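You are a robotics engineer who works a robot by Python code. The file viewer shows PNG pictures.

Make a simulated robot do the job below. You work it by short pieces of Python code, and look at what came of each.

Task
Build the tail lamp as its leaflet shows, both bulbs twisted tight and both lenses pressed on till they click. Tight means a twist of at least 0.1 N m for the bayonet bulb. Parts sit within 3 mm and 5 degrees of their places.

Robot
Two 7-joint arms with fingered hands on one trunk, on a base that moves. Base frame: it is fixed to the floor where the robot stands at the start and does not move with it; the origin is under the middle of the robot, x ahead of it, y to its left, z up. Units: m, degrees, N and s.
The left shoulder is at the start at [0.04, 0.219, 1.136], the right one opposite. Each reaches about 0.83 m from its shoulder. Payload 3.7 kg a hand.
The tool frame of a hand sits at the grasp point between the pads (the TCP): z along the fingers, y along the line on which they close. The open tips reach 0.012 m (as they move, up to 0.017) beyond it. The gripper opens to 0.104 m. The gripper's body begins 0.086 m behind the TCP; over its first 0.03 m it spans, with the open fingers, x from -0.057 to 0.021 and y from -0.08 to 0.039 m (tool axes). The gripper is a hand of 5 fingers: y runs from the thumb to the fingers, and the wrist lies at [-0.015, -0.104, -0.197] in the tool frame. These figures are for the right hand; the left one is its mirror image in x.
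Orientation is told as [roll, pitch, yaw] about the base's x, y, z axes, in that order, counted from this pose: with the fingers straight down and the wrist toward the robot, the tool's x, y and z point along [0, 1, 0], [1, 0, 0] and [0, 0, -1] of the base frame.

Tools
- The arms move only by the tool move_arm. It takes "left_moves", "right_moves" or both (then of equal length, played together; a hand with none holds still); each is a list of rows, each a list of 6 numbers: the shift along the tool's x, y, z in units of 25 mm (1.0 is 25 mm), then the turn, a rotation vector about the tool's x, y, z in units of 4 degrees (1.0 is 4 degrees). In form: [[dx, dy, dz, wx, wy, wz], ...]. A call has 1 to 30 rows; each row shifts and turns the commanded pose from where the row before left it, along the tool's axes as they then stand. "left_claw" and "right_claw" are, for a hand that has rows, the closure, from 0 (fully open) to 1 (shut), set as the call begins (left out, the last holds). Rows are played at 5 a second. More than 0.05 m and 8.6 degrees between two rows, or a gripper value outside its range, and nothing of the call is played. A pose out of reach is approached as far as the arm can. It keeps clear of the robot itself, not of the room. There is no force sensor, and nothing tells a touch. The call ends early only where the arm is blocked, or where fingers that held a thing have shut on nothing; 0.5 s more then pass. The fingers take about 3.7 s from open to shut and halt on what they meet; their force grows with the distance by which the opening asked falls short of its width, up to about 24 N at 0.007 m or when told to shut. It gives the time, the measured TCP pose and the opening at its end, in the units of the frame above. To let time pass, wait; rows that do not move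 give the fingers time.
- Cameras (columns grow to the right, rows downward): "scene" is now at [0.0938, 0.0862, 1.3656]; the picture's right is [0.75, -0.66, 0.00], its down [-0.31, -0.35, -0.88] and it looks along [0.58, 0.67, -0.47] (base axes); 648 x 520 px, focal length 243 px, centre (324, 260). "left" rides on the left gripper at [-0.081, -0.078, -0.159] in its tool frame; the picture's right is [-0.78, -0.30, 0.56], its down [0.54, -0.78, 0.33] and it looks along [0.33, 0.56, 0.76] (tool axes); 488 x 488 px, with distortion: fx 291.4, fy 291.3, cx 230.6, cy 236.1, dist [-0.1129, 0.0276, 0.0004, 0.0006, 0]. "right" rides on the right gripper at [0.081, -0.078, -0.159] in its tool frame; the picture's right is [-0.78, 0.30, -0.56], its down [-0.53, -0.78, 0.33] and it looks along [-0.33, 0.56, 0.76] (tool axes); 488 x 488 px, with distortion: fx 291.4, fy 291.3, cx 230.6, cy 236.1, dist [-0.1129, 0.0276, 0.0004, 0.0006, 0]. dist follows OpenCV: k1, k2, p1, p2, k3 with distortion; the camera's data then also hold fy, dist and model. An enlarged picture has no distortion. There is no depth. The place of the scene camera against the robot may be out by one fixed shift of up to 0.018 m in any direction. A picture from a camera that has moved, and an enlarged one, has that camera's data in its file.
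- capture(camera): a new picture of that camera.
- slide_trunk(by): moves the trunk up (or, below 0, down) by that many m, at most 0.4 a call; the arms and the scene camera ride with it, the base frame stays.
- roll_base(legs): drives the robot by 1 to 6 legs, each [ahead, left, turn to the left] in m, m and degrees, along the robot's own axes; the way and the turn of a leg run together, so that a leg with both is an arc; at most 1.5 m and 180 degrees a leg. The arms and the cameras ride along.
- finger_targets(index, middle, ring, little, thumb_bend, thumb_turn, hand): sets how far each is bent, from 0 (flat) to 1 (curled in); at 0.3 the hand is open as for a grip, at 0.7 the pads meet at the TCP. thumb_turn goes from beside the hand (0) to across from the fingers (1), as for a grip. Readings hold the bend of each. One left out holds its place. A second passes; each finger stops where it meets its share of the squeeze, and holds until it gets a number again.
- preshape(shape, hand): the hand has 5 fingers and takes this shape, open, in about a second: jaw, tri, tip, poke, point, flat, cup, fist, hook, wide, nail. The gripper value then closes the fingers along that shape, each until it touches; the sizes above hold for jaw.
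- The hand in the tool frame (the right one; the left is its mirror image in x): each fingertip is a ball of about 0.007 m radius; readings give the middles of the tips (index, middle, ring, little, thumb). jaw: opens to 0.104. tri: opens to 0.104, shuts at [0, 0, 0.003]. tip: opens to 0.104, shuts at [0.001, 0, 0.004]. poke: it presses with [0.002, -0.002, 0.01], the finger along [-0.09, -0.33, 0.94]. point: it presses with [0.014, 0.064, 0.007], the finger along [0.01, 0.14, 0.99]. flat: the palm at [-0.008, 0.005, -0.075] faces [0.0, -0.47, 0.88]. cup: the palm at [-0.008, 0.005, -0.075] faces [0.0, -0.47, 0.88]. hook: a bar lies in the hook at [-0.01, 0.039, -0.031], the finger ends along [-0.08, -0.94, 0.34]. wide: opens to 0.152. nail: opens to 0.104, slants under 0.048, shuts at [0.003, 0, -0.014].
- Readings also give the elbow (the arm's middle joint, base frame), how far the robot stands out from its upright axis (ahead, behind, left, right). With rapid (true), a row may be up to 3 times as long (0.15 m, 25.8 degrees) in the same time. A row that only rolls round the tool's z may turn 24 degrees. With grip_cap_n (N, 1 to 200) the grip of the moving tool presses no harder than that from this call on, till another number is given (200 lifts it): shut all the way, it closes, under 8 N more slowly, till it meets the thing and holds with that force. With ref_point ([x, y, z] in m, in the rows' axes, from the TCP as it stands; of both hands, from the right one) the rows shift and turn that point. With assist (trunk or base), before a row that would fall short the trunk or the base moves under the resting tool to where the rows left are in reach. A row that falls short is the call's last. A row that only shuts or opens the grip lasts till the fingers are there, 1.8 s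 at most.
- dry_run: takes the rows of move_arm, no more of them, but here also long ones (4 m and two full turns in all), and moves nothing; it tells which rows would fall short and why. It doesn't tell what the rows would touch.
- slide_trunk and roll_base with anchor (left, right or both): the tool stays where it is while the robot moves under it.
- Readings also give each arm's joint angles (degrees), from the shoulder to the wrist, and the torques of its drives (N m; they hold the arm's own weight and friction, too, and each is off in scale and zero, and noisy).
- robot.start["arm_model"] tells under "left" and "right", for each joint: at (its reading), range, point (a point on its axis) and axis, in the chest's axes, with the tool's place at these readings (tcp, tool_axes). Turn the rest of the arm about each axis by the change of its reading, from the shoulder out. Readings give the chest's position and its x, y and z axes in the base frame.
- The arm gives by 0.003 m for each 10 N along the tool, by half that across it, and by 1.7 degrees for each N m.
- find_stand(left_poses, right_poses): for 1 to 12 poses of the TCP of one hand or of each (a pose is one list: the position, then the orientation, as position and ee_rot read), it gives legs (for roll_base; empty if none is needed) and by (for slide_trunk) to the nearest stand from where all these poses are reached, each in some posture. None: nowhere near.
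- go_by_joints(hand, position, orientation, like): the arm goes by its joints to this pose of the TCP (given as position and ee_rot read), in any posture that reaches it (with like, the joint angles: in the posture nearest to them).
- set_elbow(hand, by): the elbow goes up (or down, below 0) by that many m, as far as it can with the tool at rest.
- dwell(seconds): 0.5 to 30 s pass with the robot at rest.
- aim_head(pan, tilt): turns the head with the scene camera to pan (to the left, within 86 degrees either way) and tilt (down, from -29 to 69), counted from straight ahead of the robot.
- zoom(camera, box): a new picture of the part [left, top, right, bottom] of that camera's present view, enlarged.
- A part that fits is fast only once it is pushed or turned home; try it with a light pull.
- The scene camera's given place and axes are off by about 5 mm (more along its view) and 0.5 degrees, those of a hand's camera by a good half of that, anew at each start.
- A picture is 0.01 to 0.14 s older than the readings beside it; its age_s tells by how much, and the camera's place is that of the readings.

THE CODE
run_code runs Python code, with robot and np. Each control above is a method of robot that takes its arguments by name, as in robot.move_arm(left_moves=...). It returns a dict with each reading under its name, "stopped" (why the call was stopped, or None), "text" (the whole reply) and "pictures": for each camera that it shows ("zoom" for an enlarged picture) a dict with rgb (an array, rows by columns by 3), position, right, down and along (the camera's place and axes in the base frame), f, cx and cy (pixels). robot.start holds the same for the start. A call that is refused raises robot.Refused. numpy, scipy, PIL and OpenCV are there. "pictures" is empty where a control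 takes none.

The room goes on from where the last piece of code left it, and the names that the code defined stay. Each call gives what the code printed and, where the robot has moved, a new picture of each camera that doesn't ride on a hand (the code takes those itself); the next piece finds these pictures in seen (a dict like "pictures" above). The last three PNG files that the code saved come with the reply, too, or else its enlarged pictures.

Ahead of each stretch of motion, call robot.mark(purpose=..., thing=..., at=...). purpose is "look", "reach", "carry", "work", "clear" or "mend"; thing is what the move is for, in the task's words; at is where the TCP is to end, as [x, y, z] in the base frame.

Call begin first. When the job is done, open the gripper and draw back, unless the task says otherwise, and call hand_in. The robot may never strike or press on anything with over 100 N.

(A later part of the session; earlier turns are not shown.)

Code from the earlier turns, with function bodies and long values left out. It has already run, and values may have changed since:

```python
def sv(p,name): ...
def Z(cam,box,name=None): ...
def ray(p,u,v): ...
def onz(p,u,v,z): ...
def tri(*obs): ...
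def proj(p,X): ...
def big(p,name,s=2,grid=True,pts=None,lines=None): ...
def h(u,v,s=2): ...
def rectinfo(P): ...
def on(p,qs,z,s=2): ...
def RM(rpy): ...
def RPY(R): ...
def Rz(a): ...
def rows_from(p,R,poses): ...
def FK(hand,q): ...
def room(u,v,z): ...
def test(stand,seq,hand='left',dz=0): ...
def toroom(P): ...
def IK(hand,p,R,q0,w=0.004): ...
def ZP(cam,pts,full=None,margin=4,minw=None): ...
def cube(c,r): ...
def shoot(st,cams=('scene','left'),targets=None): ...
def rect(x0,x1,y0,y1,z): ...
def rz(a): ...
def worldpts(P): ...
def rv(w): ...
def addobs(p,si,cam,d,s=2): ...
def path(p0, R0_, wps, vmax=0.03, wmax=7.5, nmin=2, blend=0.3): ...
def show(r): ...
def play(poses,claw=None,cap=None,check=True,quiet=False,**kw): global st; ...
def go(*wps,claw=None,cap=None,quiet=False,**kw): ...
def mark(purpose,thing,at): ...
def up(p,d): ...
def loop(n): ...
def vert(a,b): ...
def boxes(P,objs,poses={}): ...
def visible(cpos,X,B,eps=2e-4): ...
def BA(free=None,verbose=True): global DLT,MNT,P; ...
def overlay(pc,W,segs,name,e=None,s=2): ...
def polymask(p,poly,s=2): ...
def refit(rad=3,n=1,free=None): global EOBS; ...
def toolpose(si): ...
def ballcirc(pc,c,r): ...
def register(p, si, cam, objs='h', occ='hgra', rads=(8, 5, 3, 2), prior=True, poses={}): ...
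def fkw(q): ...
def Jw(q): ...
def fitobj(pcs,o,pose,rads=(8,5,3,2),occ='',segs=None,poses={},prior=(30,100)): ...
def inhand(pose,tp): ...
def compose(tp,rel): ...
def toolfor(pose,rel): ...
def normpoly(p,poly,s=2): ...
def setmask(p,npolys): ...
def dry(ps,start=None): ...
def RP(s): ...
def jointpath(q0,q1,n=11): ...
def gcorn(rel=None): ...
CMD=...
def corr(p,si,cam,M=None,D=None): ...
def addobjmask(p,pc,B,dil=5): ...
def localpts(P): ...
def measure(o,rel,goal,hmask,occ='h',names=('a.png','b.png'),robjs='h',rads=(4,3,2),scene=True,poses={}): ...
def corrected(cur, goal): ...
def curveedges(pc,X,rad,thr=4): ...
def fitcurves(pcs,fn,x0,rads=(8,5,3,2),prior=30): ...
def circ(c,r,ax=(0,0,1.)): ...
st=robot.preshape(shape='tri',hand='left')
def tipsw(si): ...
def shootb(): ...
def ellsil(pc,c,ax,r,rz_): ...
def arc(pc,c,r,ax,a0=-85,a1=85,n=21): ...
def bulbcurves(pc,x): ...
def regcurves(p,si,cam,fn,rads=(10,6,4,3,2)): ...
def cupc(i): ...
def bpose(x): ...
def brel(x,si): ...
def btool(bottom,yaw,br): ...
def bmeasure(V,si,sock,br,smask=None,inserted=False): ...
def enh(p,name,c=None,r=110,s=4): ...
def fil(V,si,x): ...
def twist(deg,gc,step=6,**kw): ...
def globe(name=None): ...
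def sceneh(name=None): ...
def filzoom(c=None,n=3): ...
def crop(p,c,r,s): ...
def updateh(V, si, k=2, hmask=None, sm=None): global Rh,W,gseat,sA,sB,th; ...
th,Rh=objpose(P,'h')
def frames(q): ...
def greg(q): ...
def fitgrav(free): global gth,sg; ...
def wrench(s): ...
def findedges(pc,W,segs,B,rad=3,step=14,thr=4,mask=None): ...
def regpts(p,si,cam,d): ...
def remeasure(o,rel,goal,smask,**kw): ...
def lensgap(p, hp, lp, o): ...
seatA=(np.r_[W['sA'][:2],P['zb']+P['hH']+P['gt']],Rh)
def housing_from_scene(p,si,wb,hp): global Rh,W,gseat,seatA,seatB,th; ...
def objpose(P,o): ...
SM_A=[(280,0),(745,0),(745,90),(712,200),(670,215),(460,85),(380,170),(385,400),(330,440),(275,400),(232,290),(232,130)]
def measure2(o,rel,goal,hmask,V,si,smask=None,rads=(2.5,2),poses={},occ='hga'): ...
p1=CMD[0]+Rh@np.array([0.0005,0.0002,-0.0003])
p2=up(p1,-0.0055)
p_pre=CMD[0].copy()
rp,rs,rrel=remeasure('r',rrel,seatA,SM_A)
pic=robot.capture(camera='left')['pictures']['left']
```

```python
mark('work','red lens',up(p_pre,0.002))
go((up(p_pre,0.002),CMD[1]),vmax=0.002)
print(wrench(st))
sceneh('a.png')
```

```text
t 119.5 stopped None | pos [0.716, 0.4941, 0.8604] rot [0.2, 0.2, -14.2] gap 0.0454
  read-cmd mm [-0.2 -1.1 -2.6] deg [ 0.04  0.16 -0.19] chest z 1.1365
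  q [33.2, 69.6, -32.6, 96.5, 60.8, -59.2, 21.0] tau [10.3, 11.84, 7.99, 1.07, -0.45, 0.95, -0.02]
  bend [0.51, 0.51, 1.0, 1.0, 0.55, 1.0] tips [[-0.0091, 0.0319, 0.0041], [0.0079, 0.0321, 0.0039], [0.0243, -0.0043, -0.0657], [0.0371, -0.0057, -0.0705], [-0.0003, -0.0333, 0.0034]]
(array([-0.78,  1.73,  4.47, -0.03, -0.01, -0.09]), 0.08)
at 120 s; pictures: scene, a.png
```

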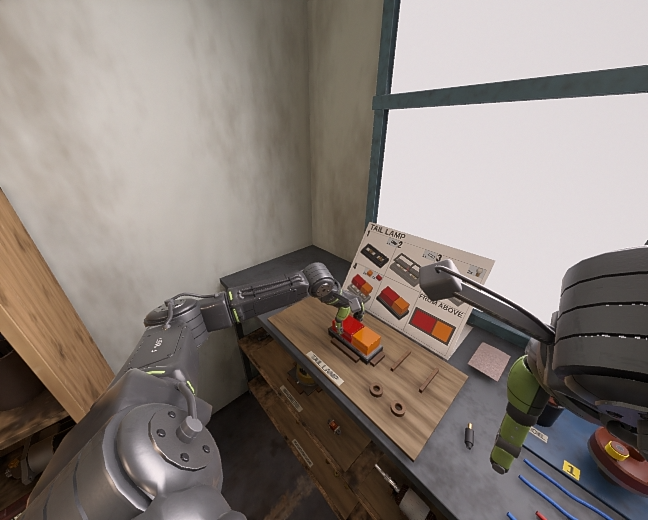

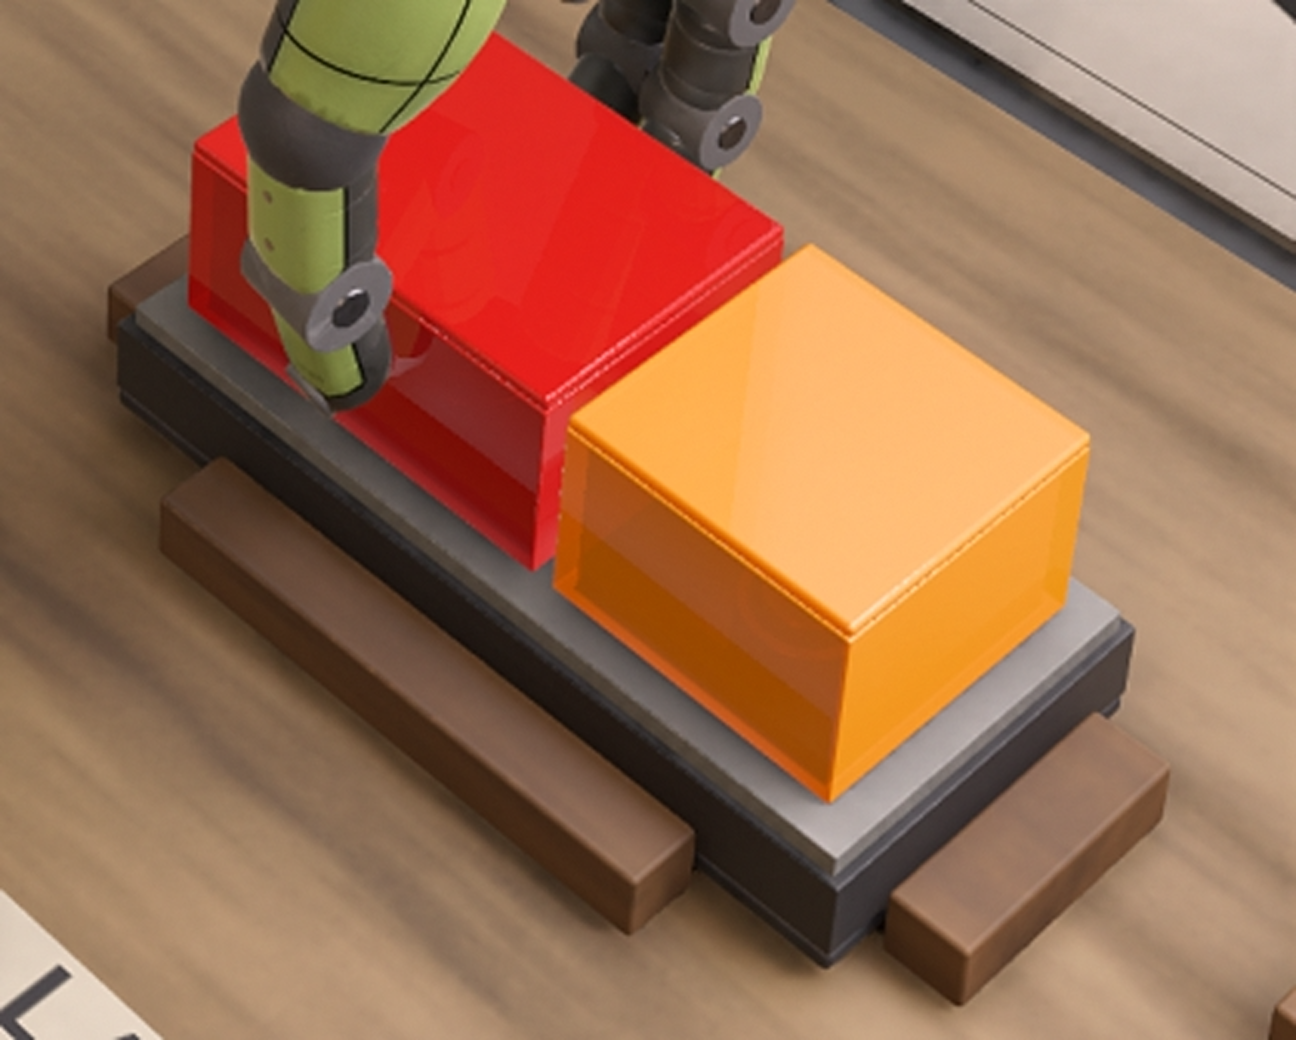

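```python
pdown=up(p_pre,-0.0042)
mark('work','red lens',pdown)
go((pdown,CMD[1]),vmax=0.003)
print(wrench(st))
Rk=CMD[1].copy()
back=room(-1,0,0)-room(0,0,0); back=np.array([back[0],back[1],0])
pA=up(pdown,0.05)
pB=up(pdown,0.13)+0.12*back
print(pA,pB)
print(dry([(pA,Rk),(pB,Rk)]))
```

```text
t 120.3 stopped None | pos [0.7164, 0.4948, 0.8577] rot [0.0, 0.0, -14.3] gap 0.0454
  read-cmd mm [ 0.2 -0.4  0.9] deg [-0.2   0.02 -0.29] chest z 1.1361
  q [32.9, 69.5, -32.7, 96.2, 60.5, -58.6, 20.9] tau [8.68, 10.7, 6.81, -0.25, -0.47, 0.73, -0.06]
  bend [0.51, 0.51, 1.0, 1.0, 0.55, 1.0] tips [[-0.0091, 0.0319, 0.0041], [0.0079, 0.0321, 0.0039], [0.0243, -0.0043, -0.0657], [0.0371, -0.0057, -0.0705], [-0.0003, -0.0333, 0.0034]]
(array([ 1.42,  1.88, -0.3 , -0.08,  0.07, -0.13]), 0.08)
[0.7162 0.4952 0.9068] [0.6003 0.5263 0.9868]
every row is in reach
at 120 s; pictures: scene
```

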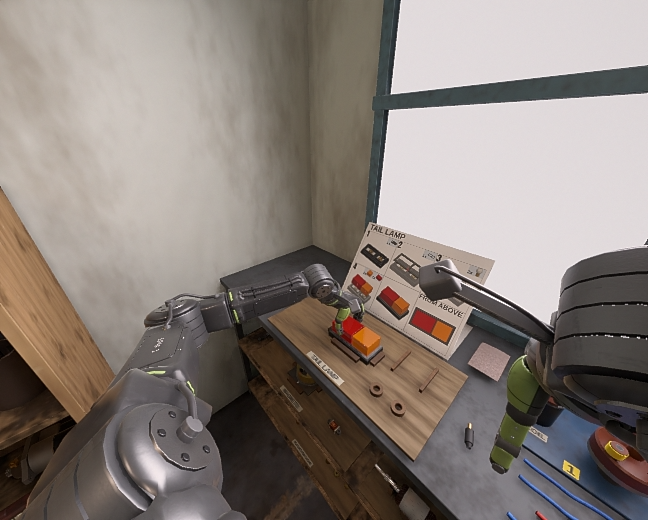

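```python
mark('clear','red lens',pB)
play([(CMD[0],CMD[1])],claw=0.28)
go((pA,Rk),(pB,Rk),claw=0.0)
sceneh('a.png')
pic=robot.capture(camera='left')['pictures']['left']
big(pic,'b.png')
```

```text
t 121.6 stopped None | pos [0.7179, 0.4952, 0.8552] rot [0.0, 0.2, -14.3] gap 0.0747
  read-cmd mm [ 1.7 -0.  -1.6] deg [-0.15  0.21 -0.29] chest z 1.1361
  q [32.9, 69.4, -32.8, 95.9, 60.6, -58.5, 20.7] tau [8.85, 9.99, 6.92, 0.99, -0.22, 0.72, 0.07]
  bend [0.41, 0.41, 0.97, 0.98, 0.42, 0.99] tips [[-0.009, 0.0438, 0.0032], [0.0076, 0.045, 0.0038], [0.0252, -0.0074, -0.0591], [0.0372, -0.0073, -0.0639], [-0.0006, -0.0463, 0.0024]]
t 124.0 stopped None | pos [0.6012, 0.5269, 0.9871] rot [0.1, 0.1, -14.3] gap 0.0992
  read-cmd mm [0.9 0.6 0.3] deg [-0.08  0.09 -0.29] chest z 1.136
  q [35.1, 107.5, -35.7, 120.3, 86.6, -49.4, 26.9] tau [3.23, 10.18, 6.36, -2.66, -0.16, 0.67, -0.04]
  bend [0.3, 0.3, 0.95, 0.96, 0.33, 0.97] tips [[-0.0082, 0.0575, 0.0033], [0.0082, 0.0589, 0.0037], [0.0245, -0.0074, -0.0555], [0.0356, -0.008, -0.0617], [-0.0001, -0.0595, 0.0017]]
at 124 s; pictures: scene, a.png, b.png
```

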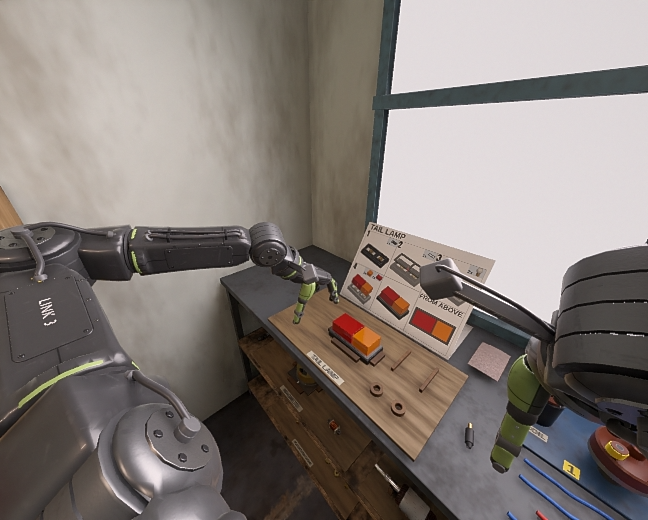

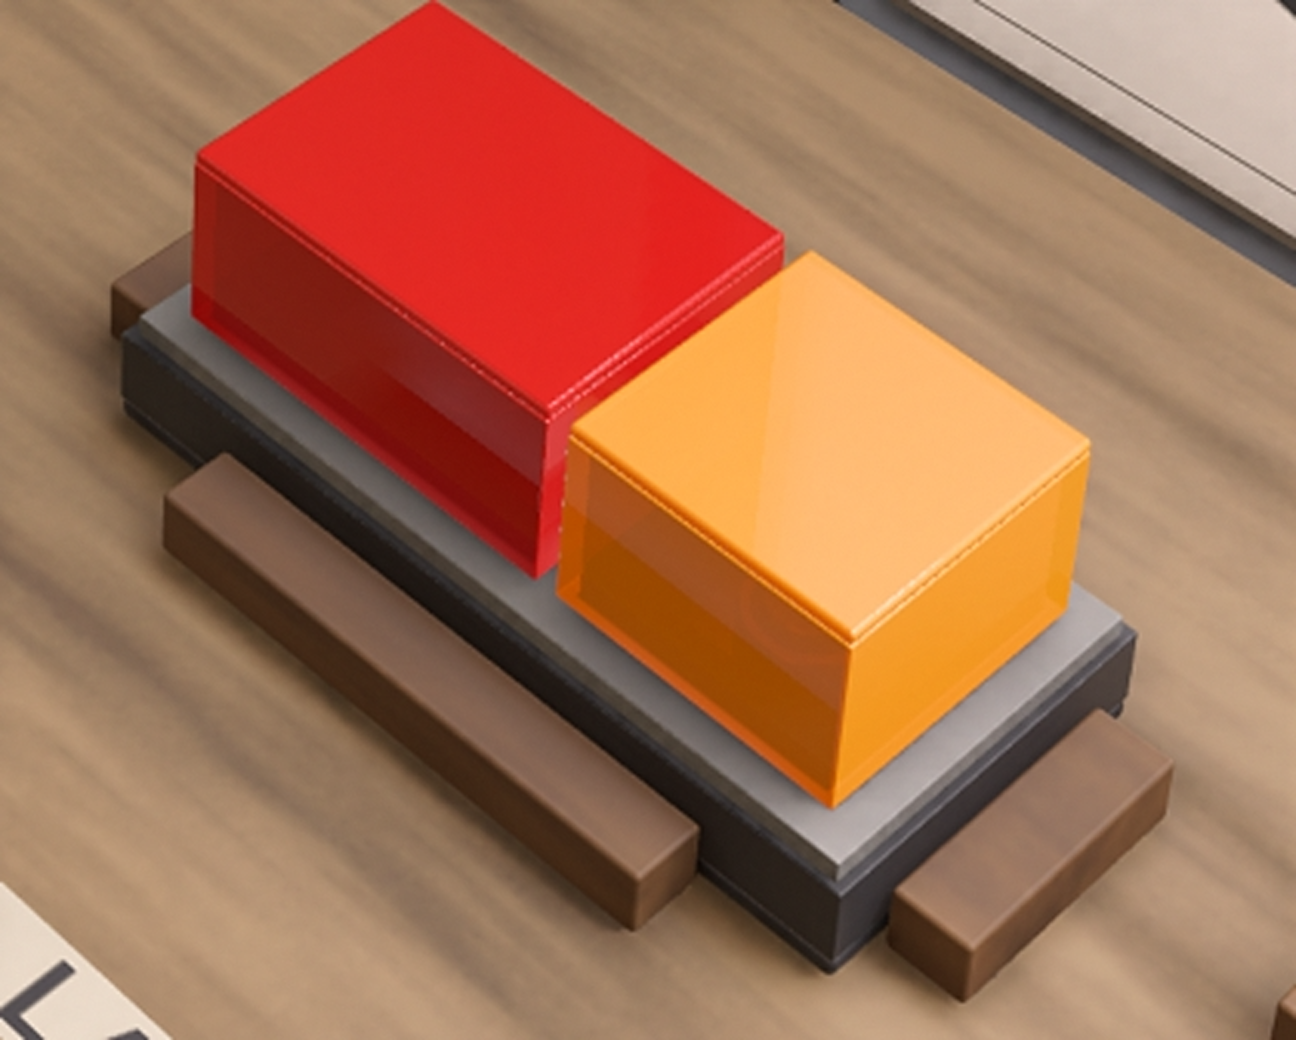

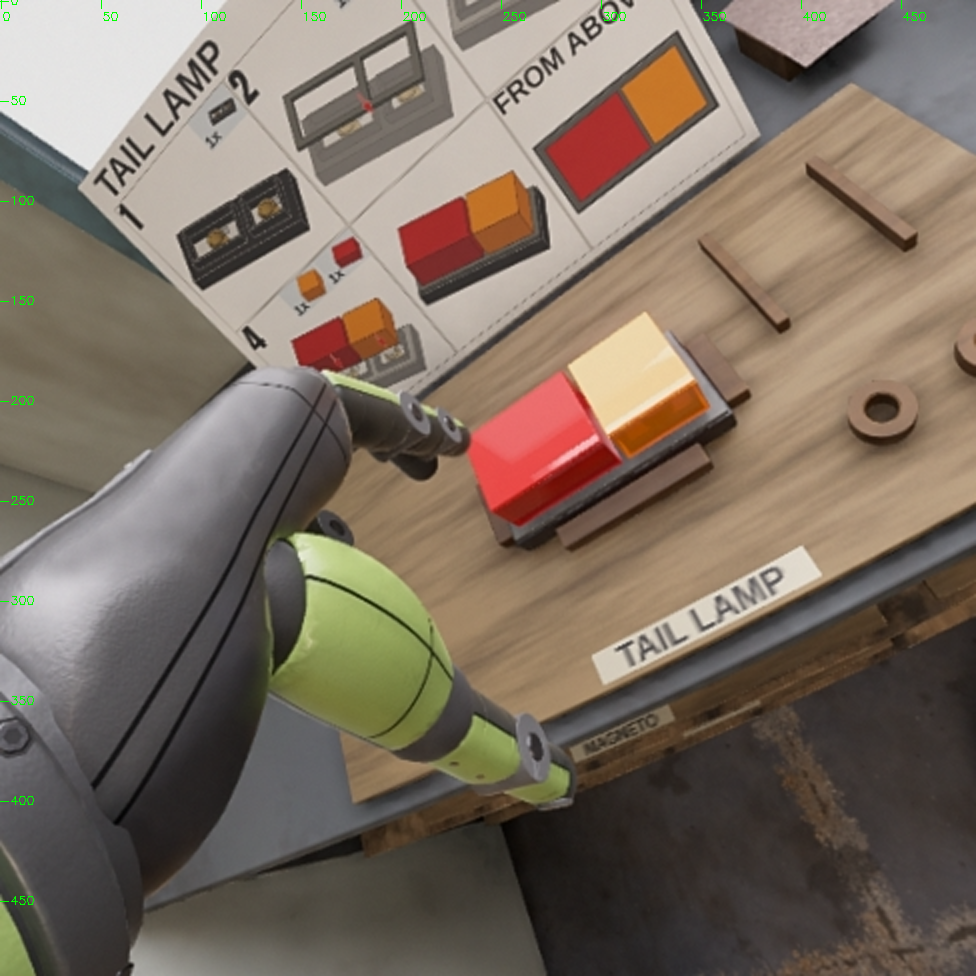

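```python
z=robot.zoom(camera='left',box=[225,135,385,295])['pictures']['zoom']
big(z,'a.png')
```

```text
at 124 s; pictures: a.png
```

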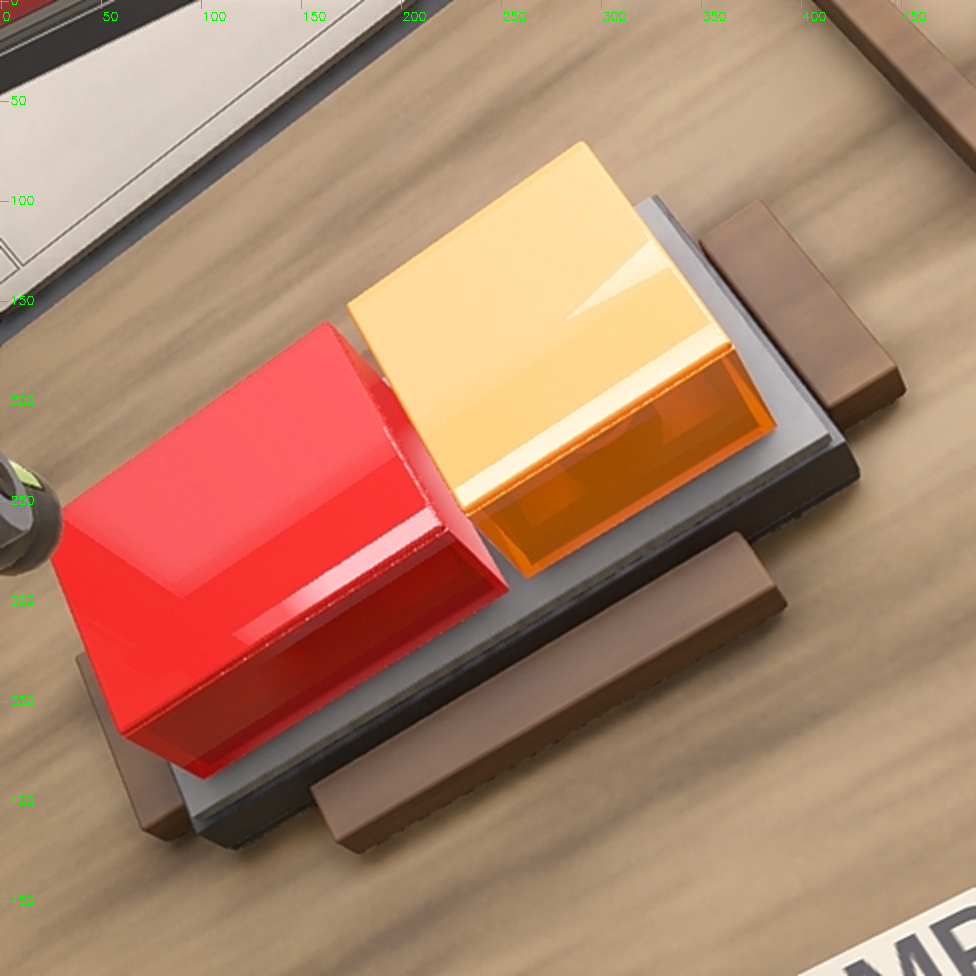

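Request:
hand_in()

```text
Handed in.
```

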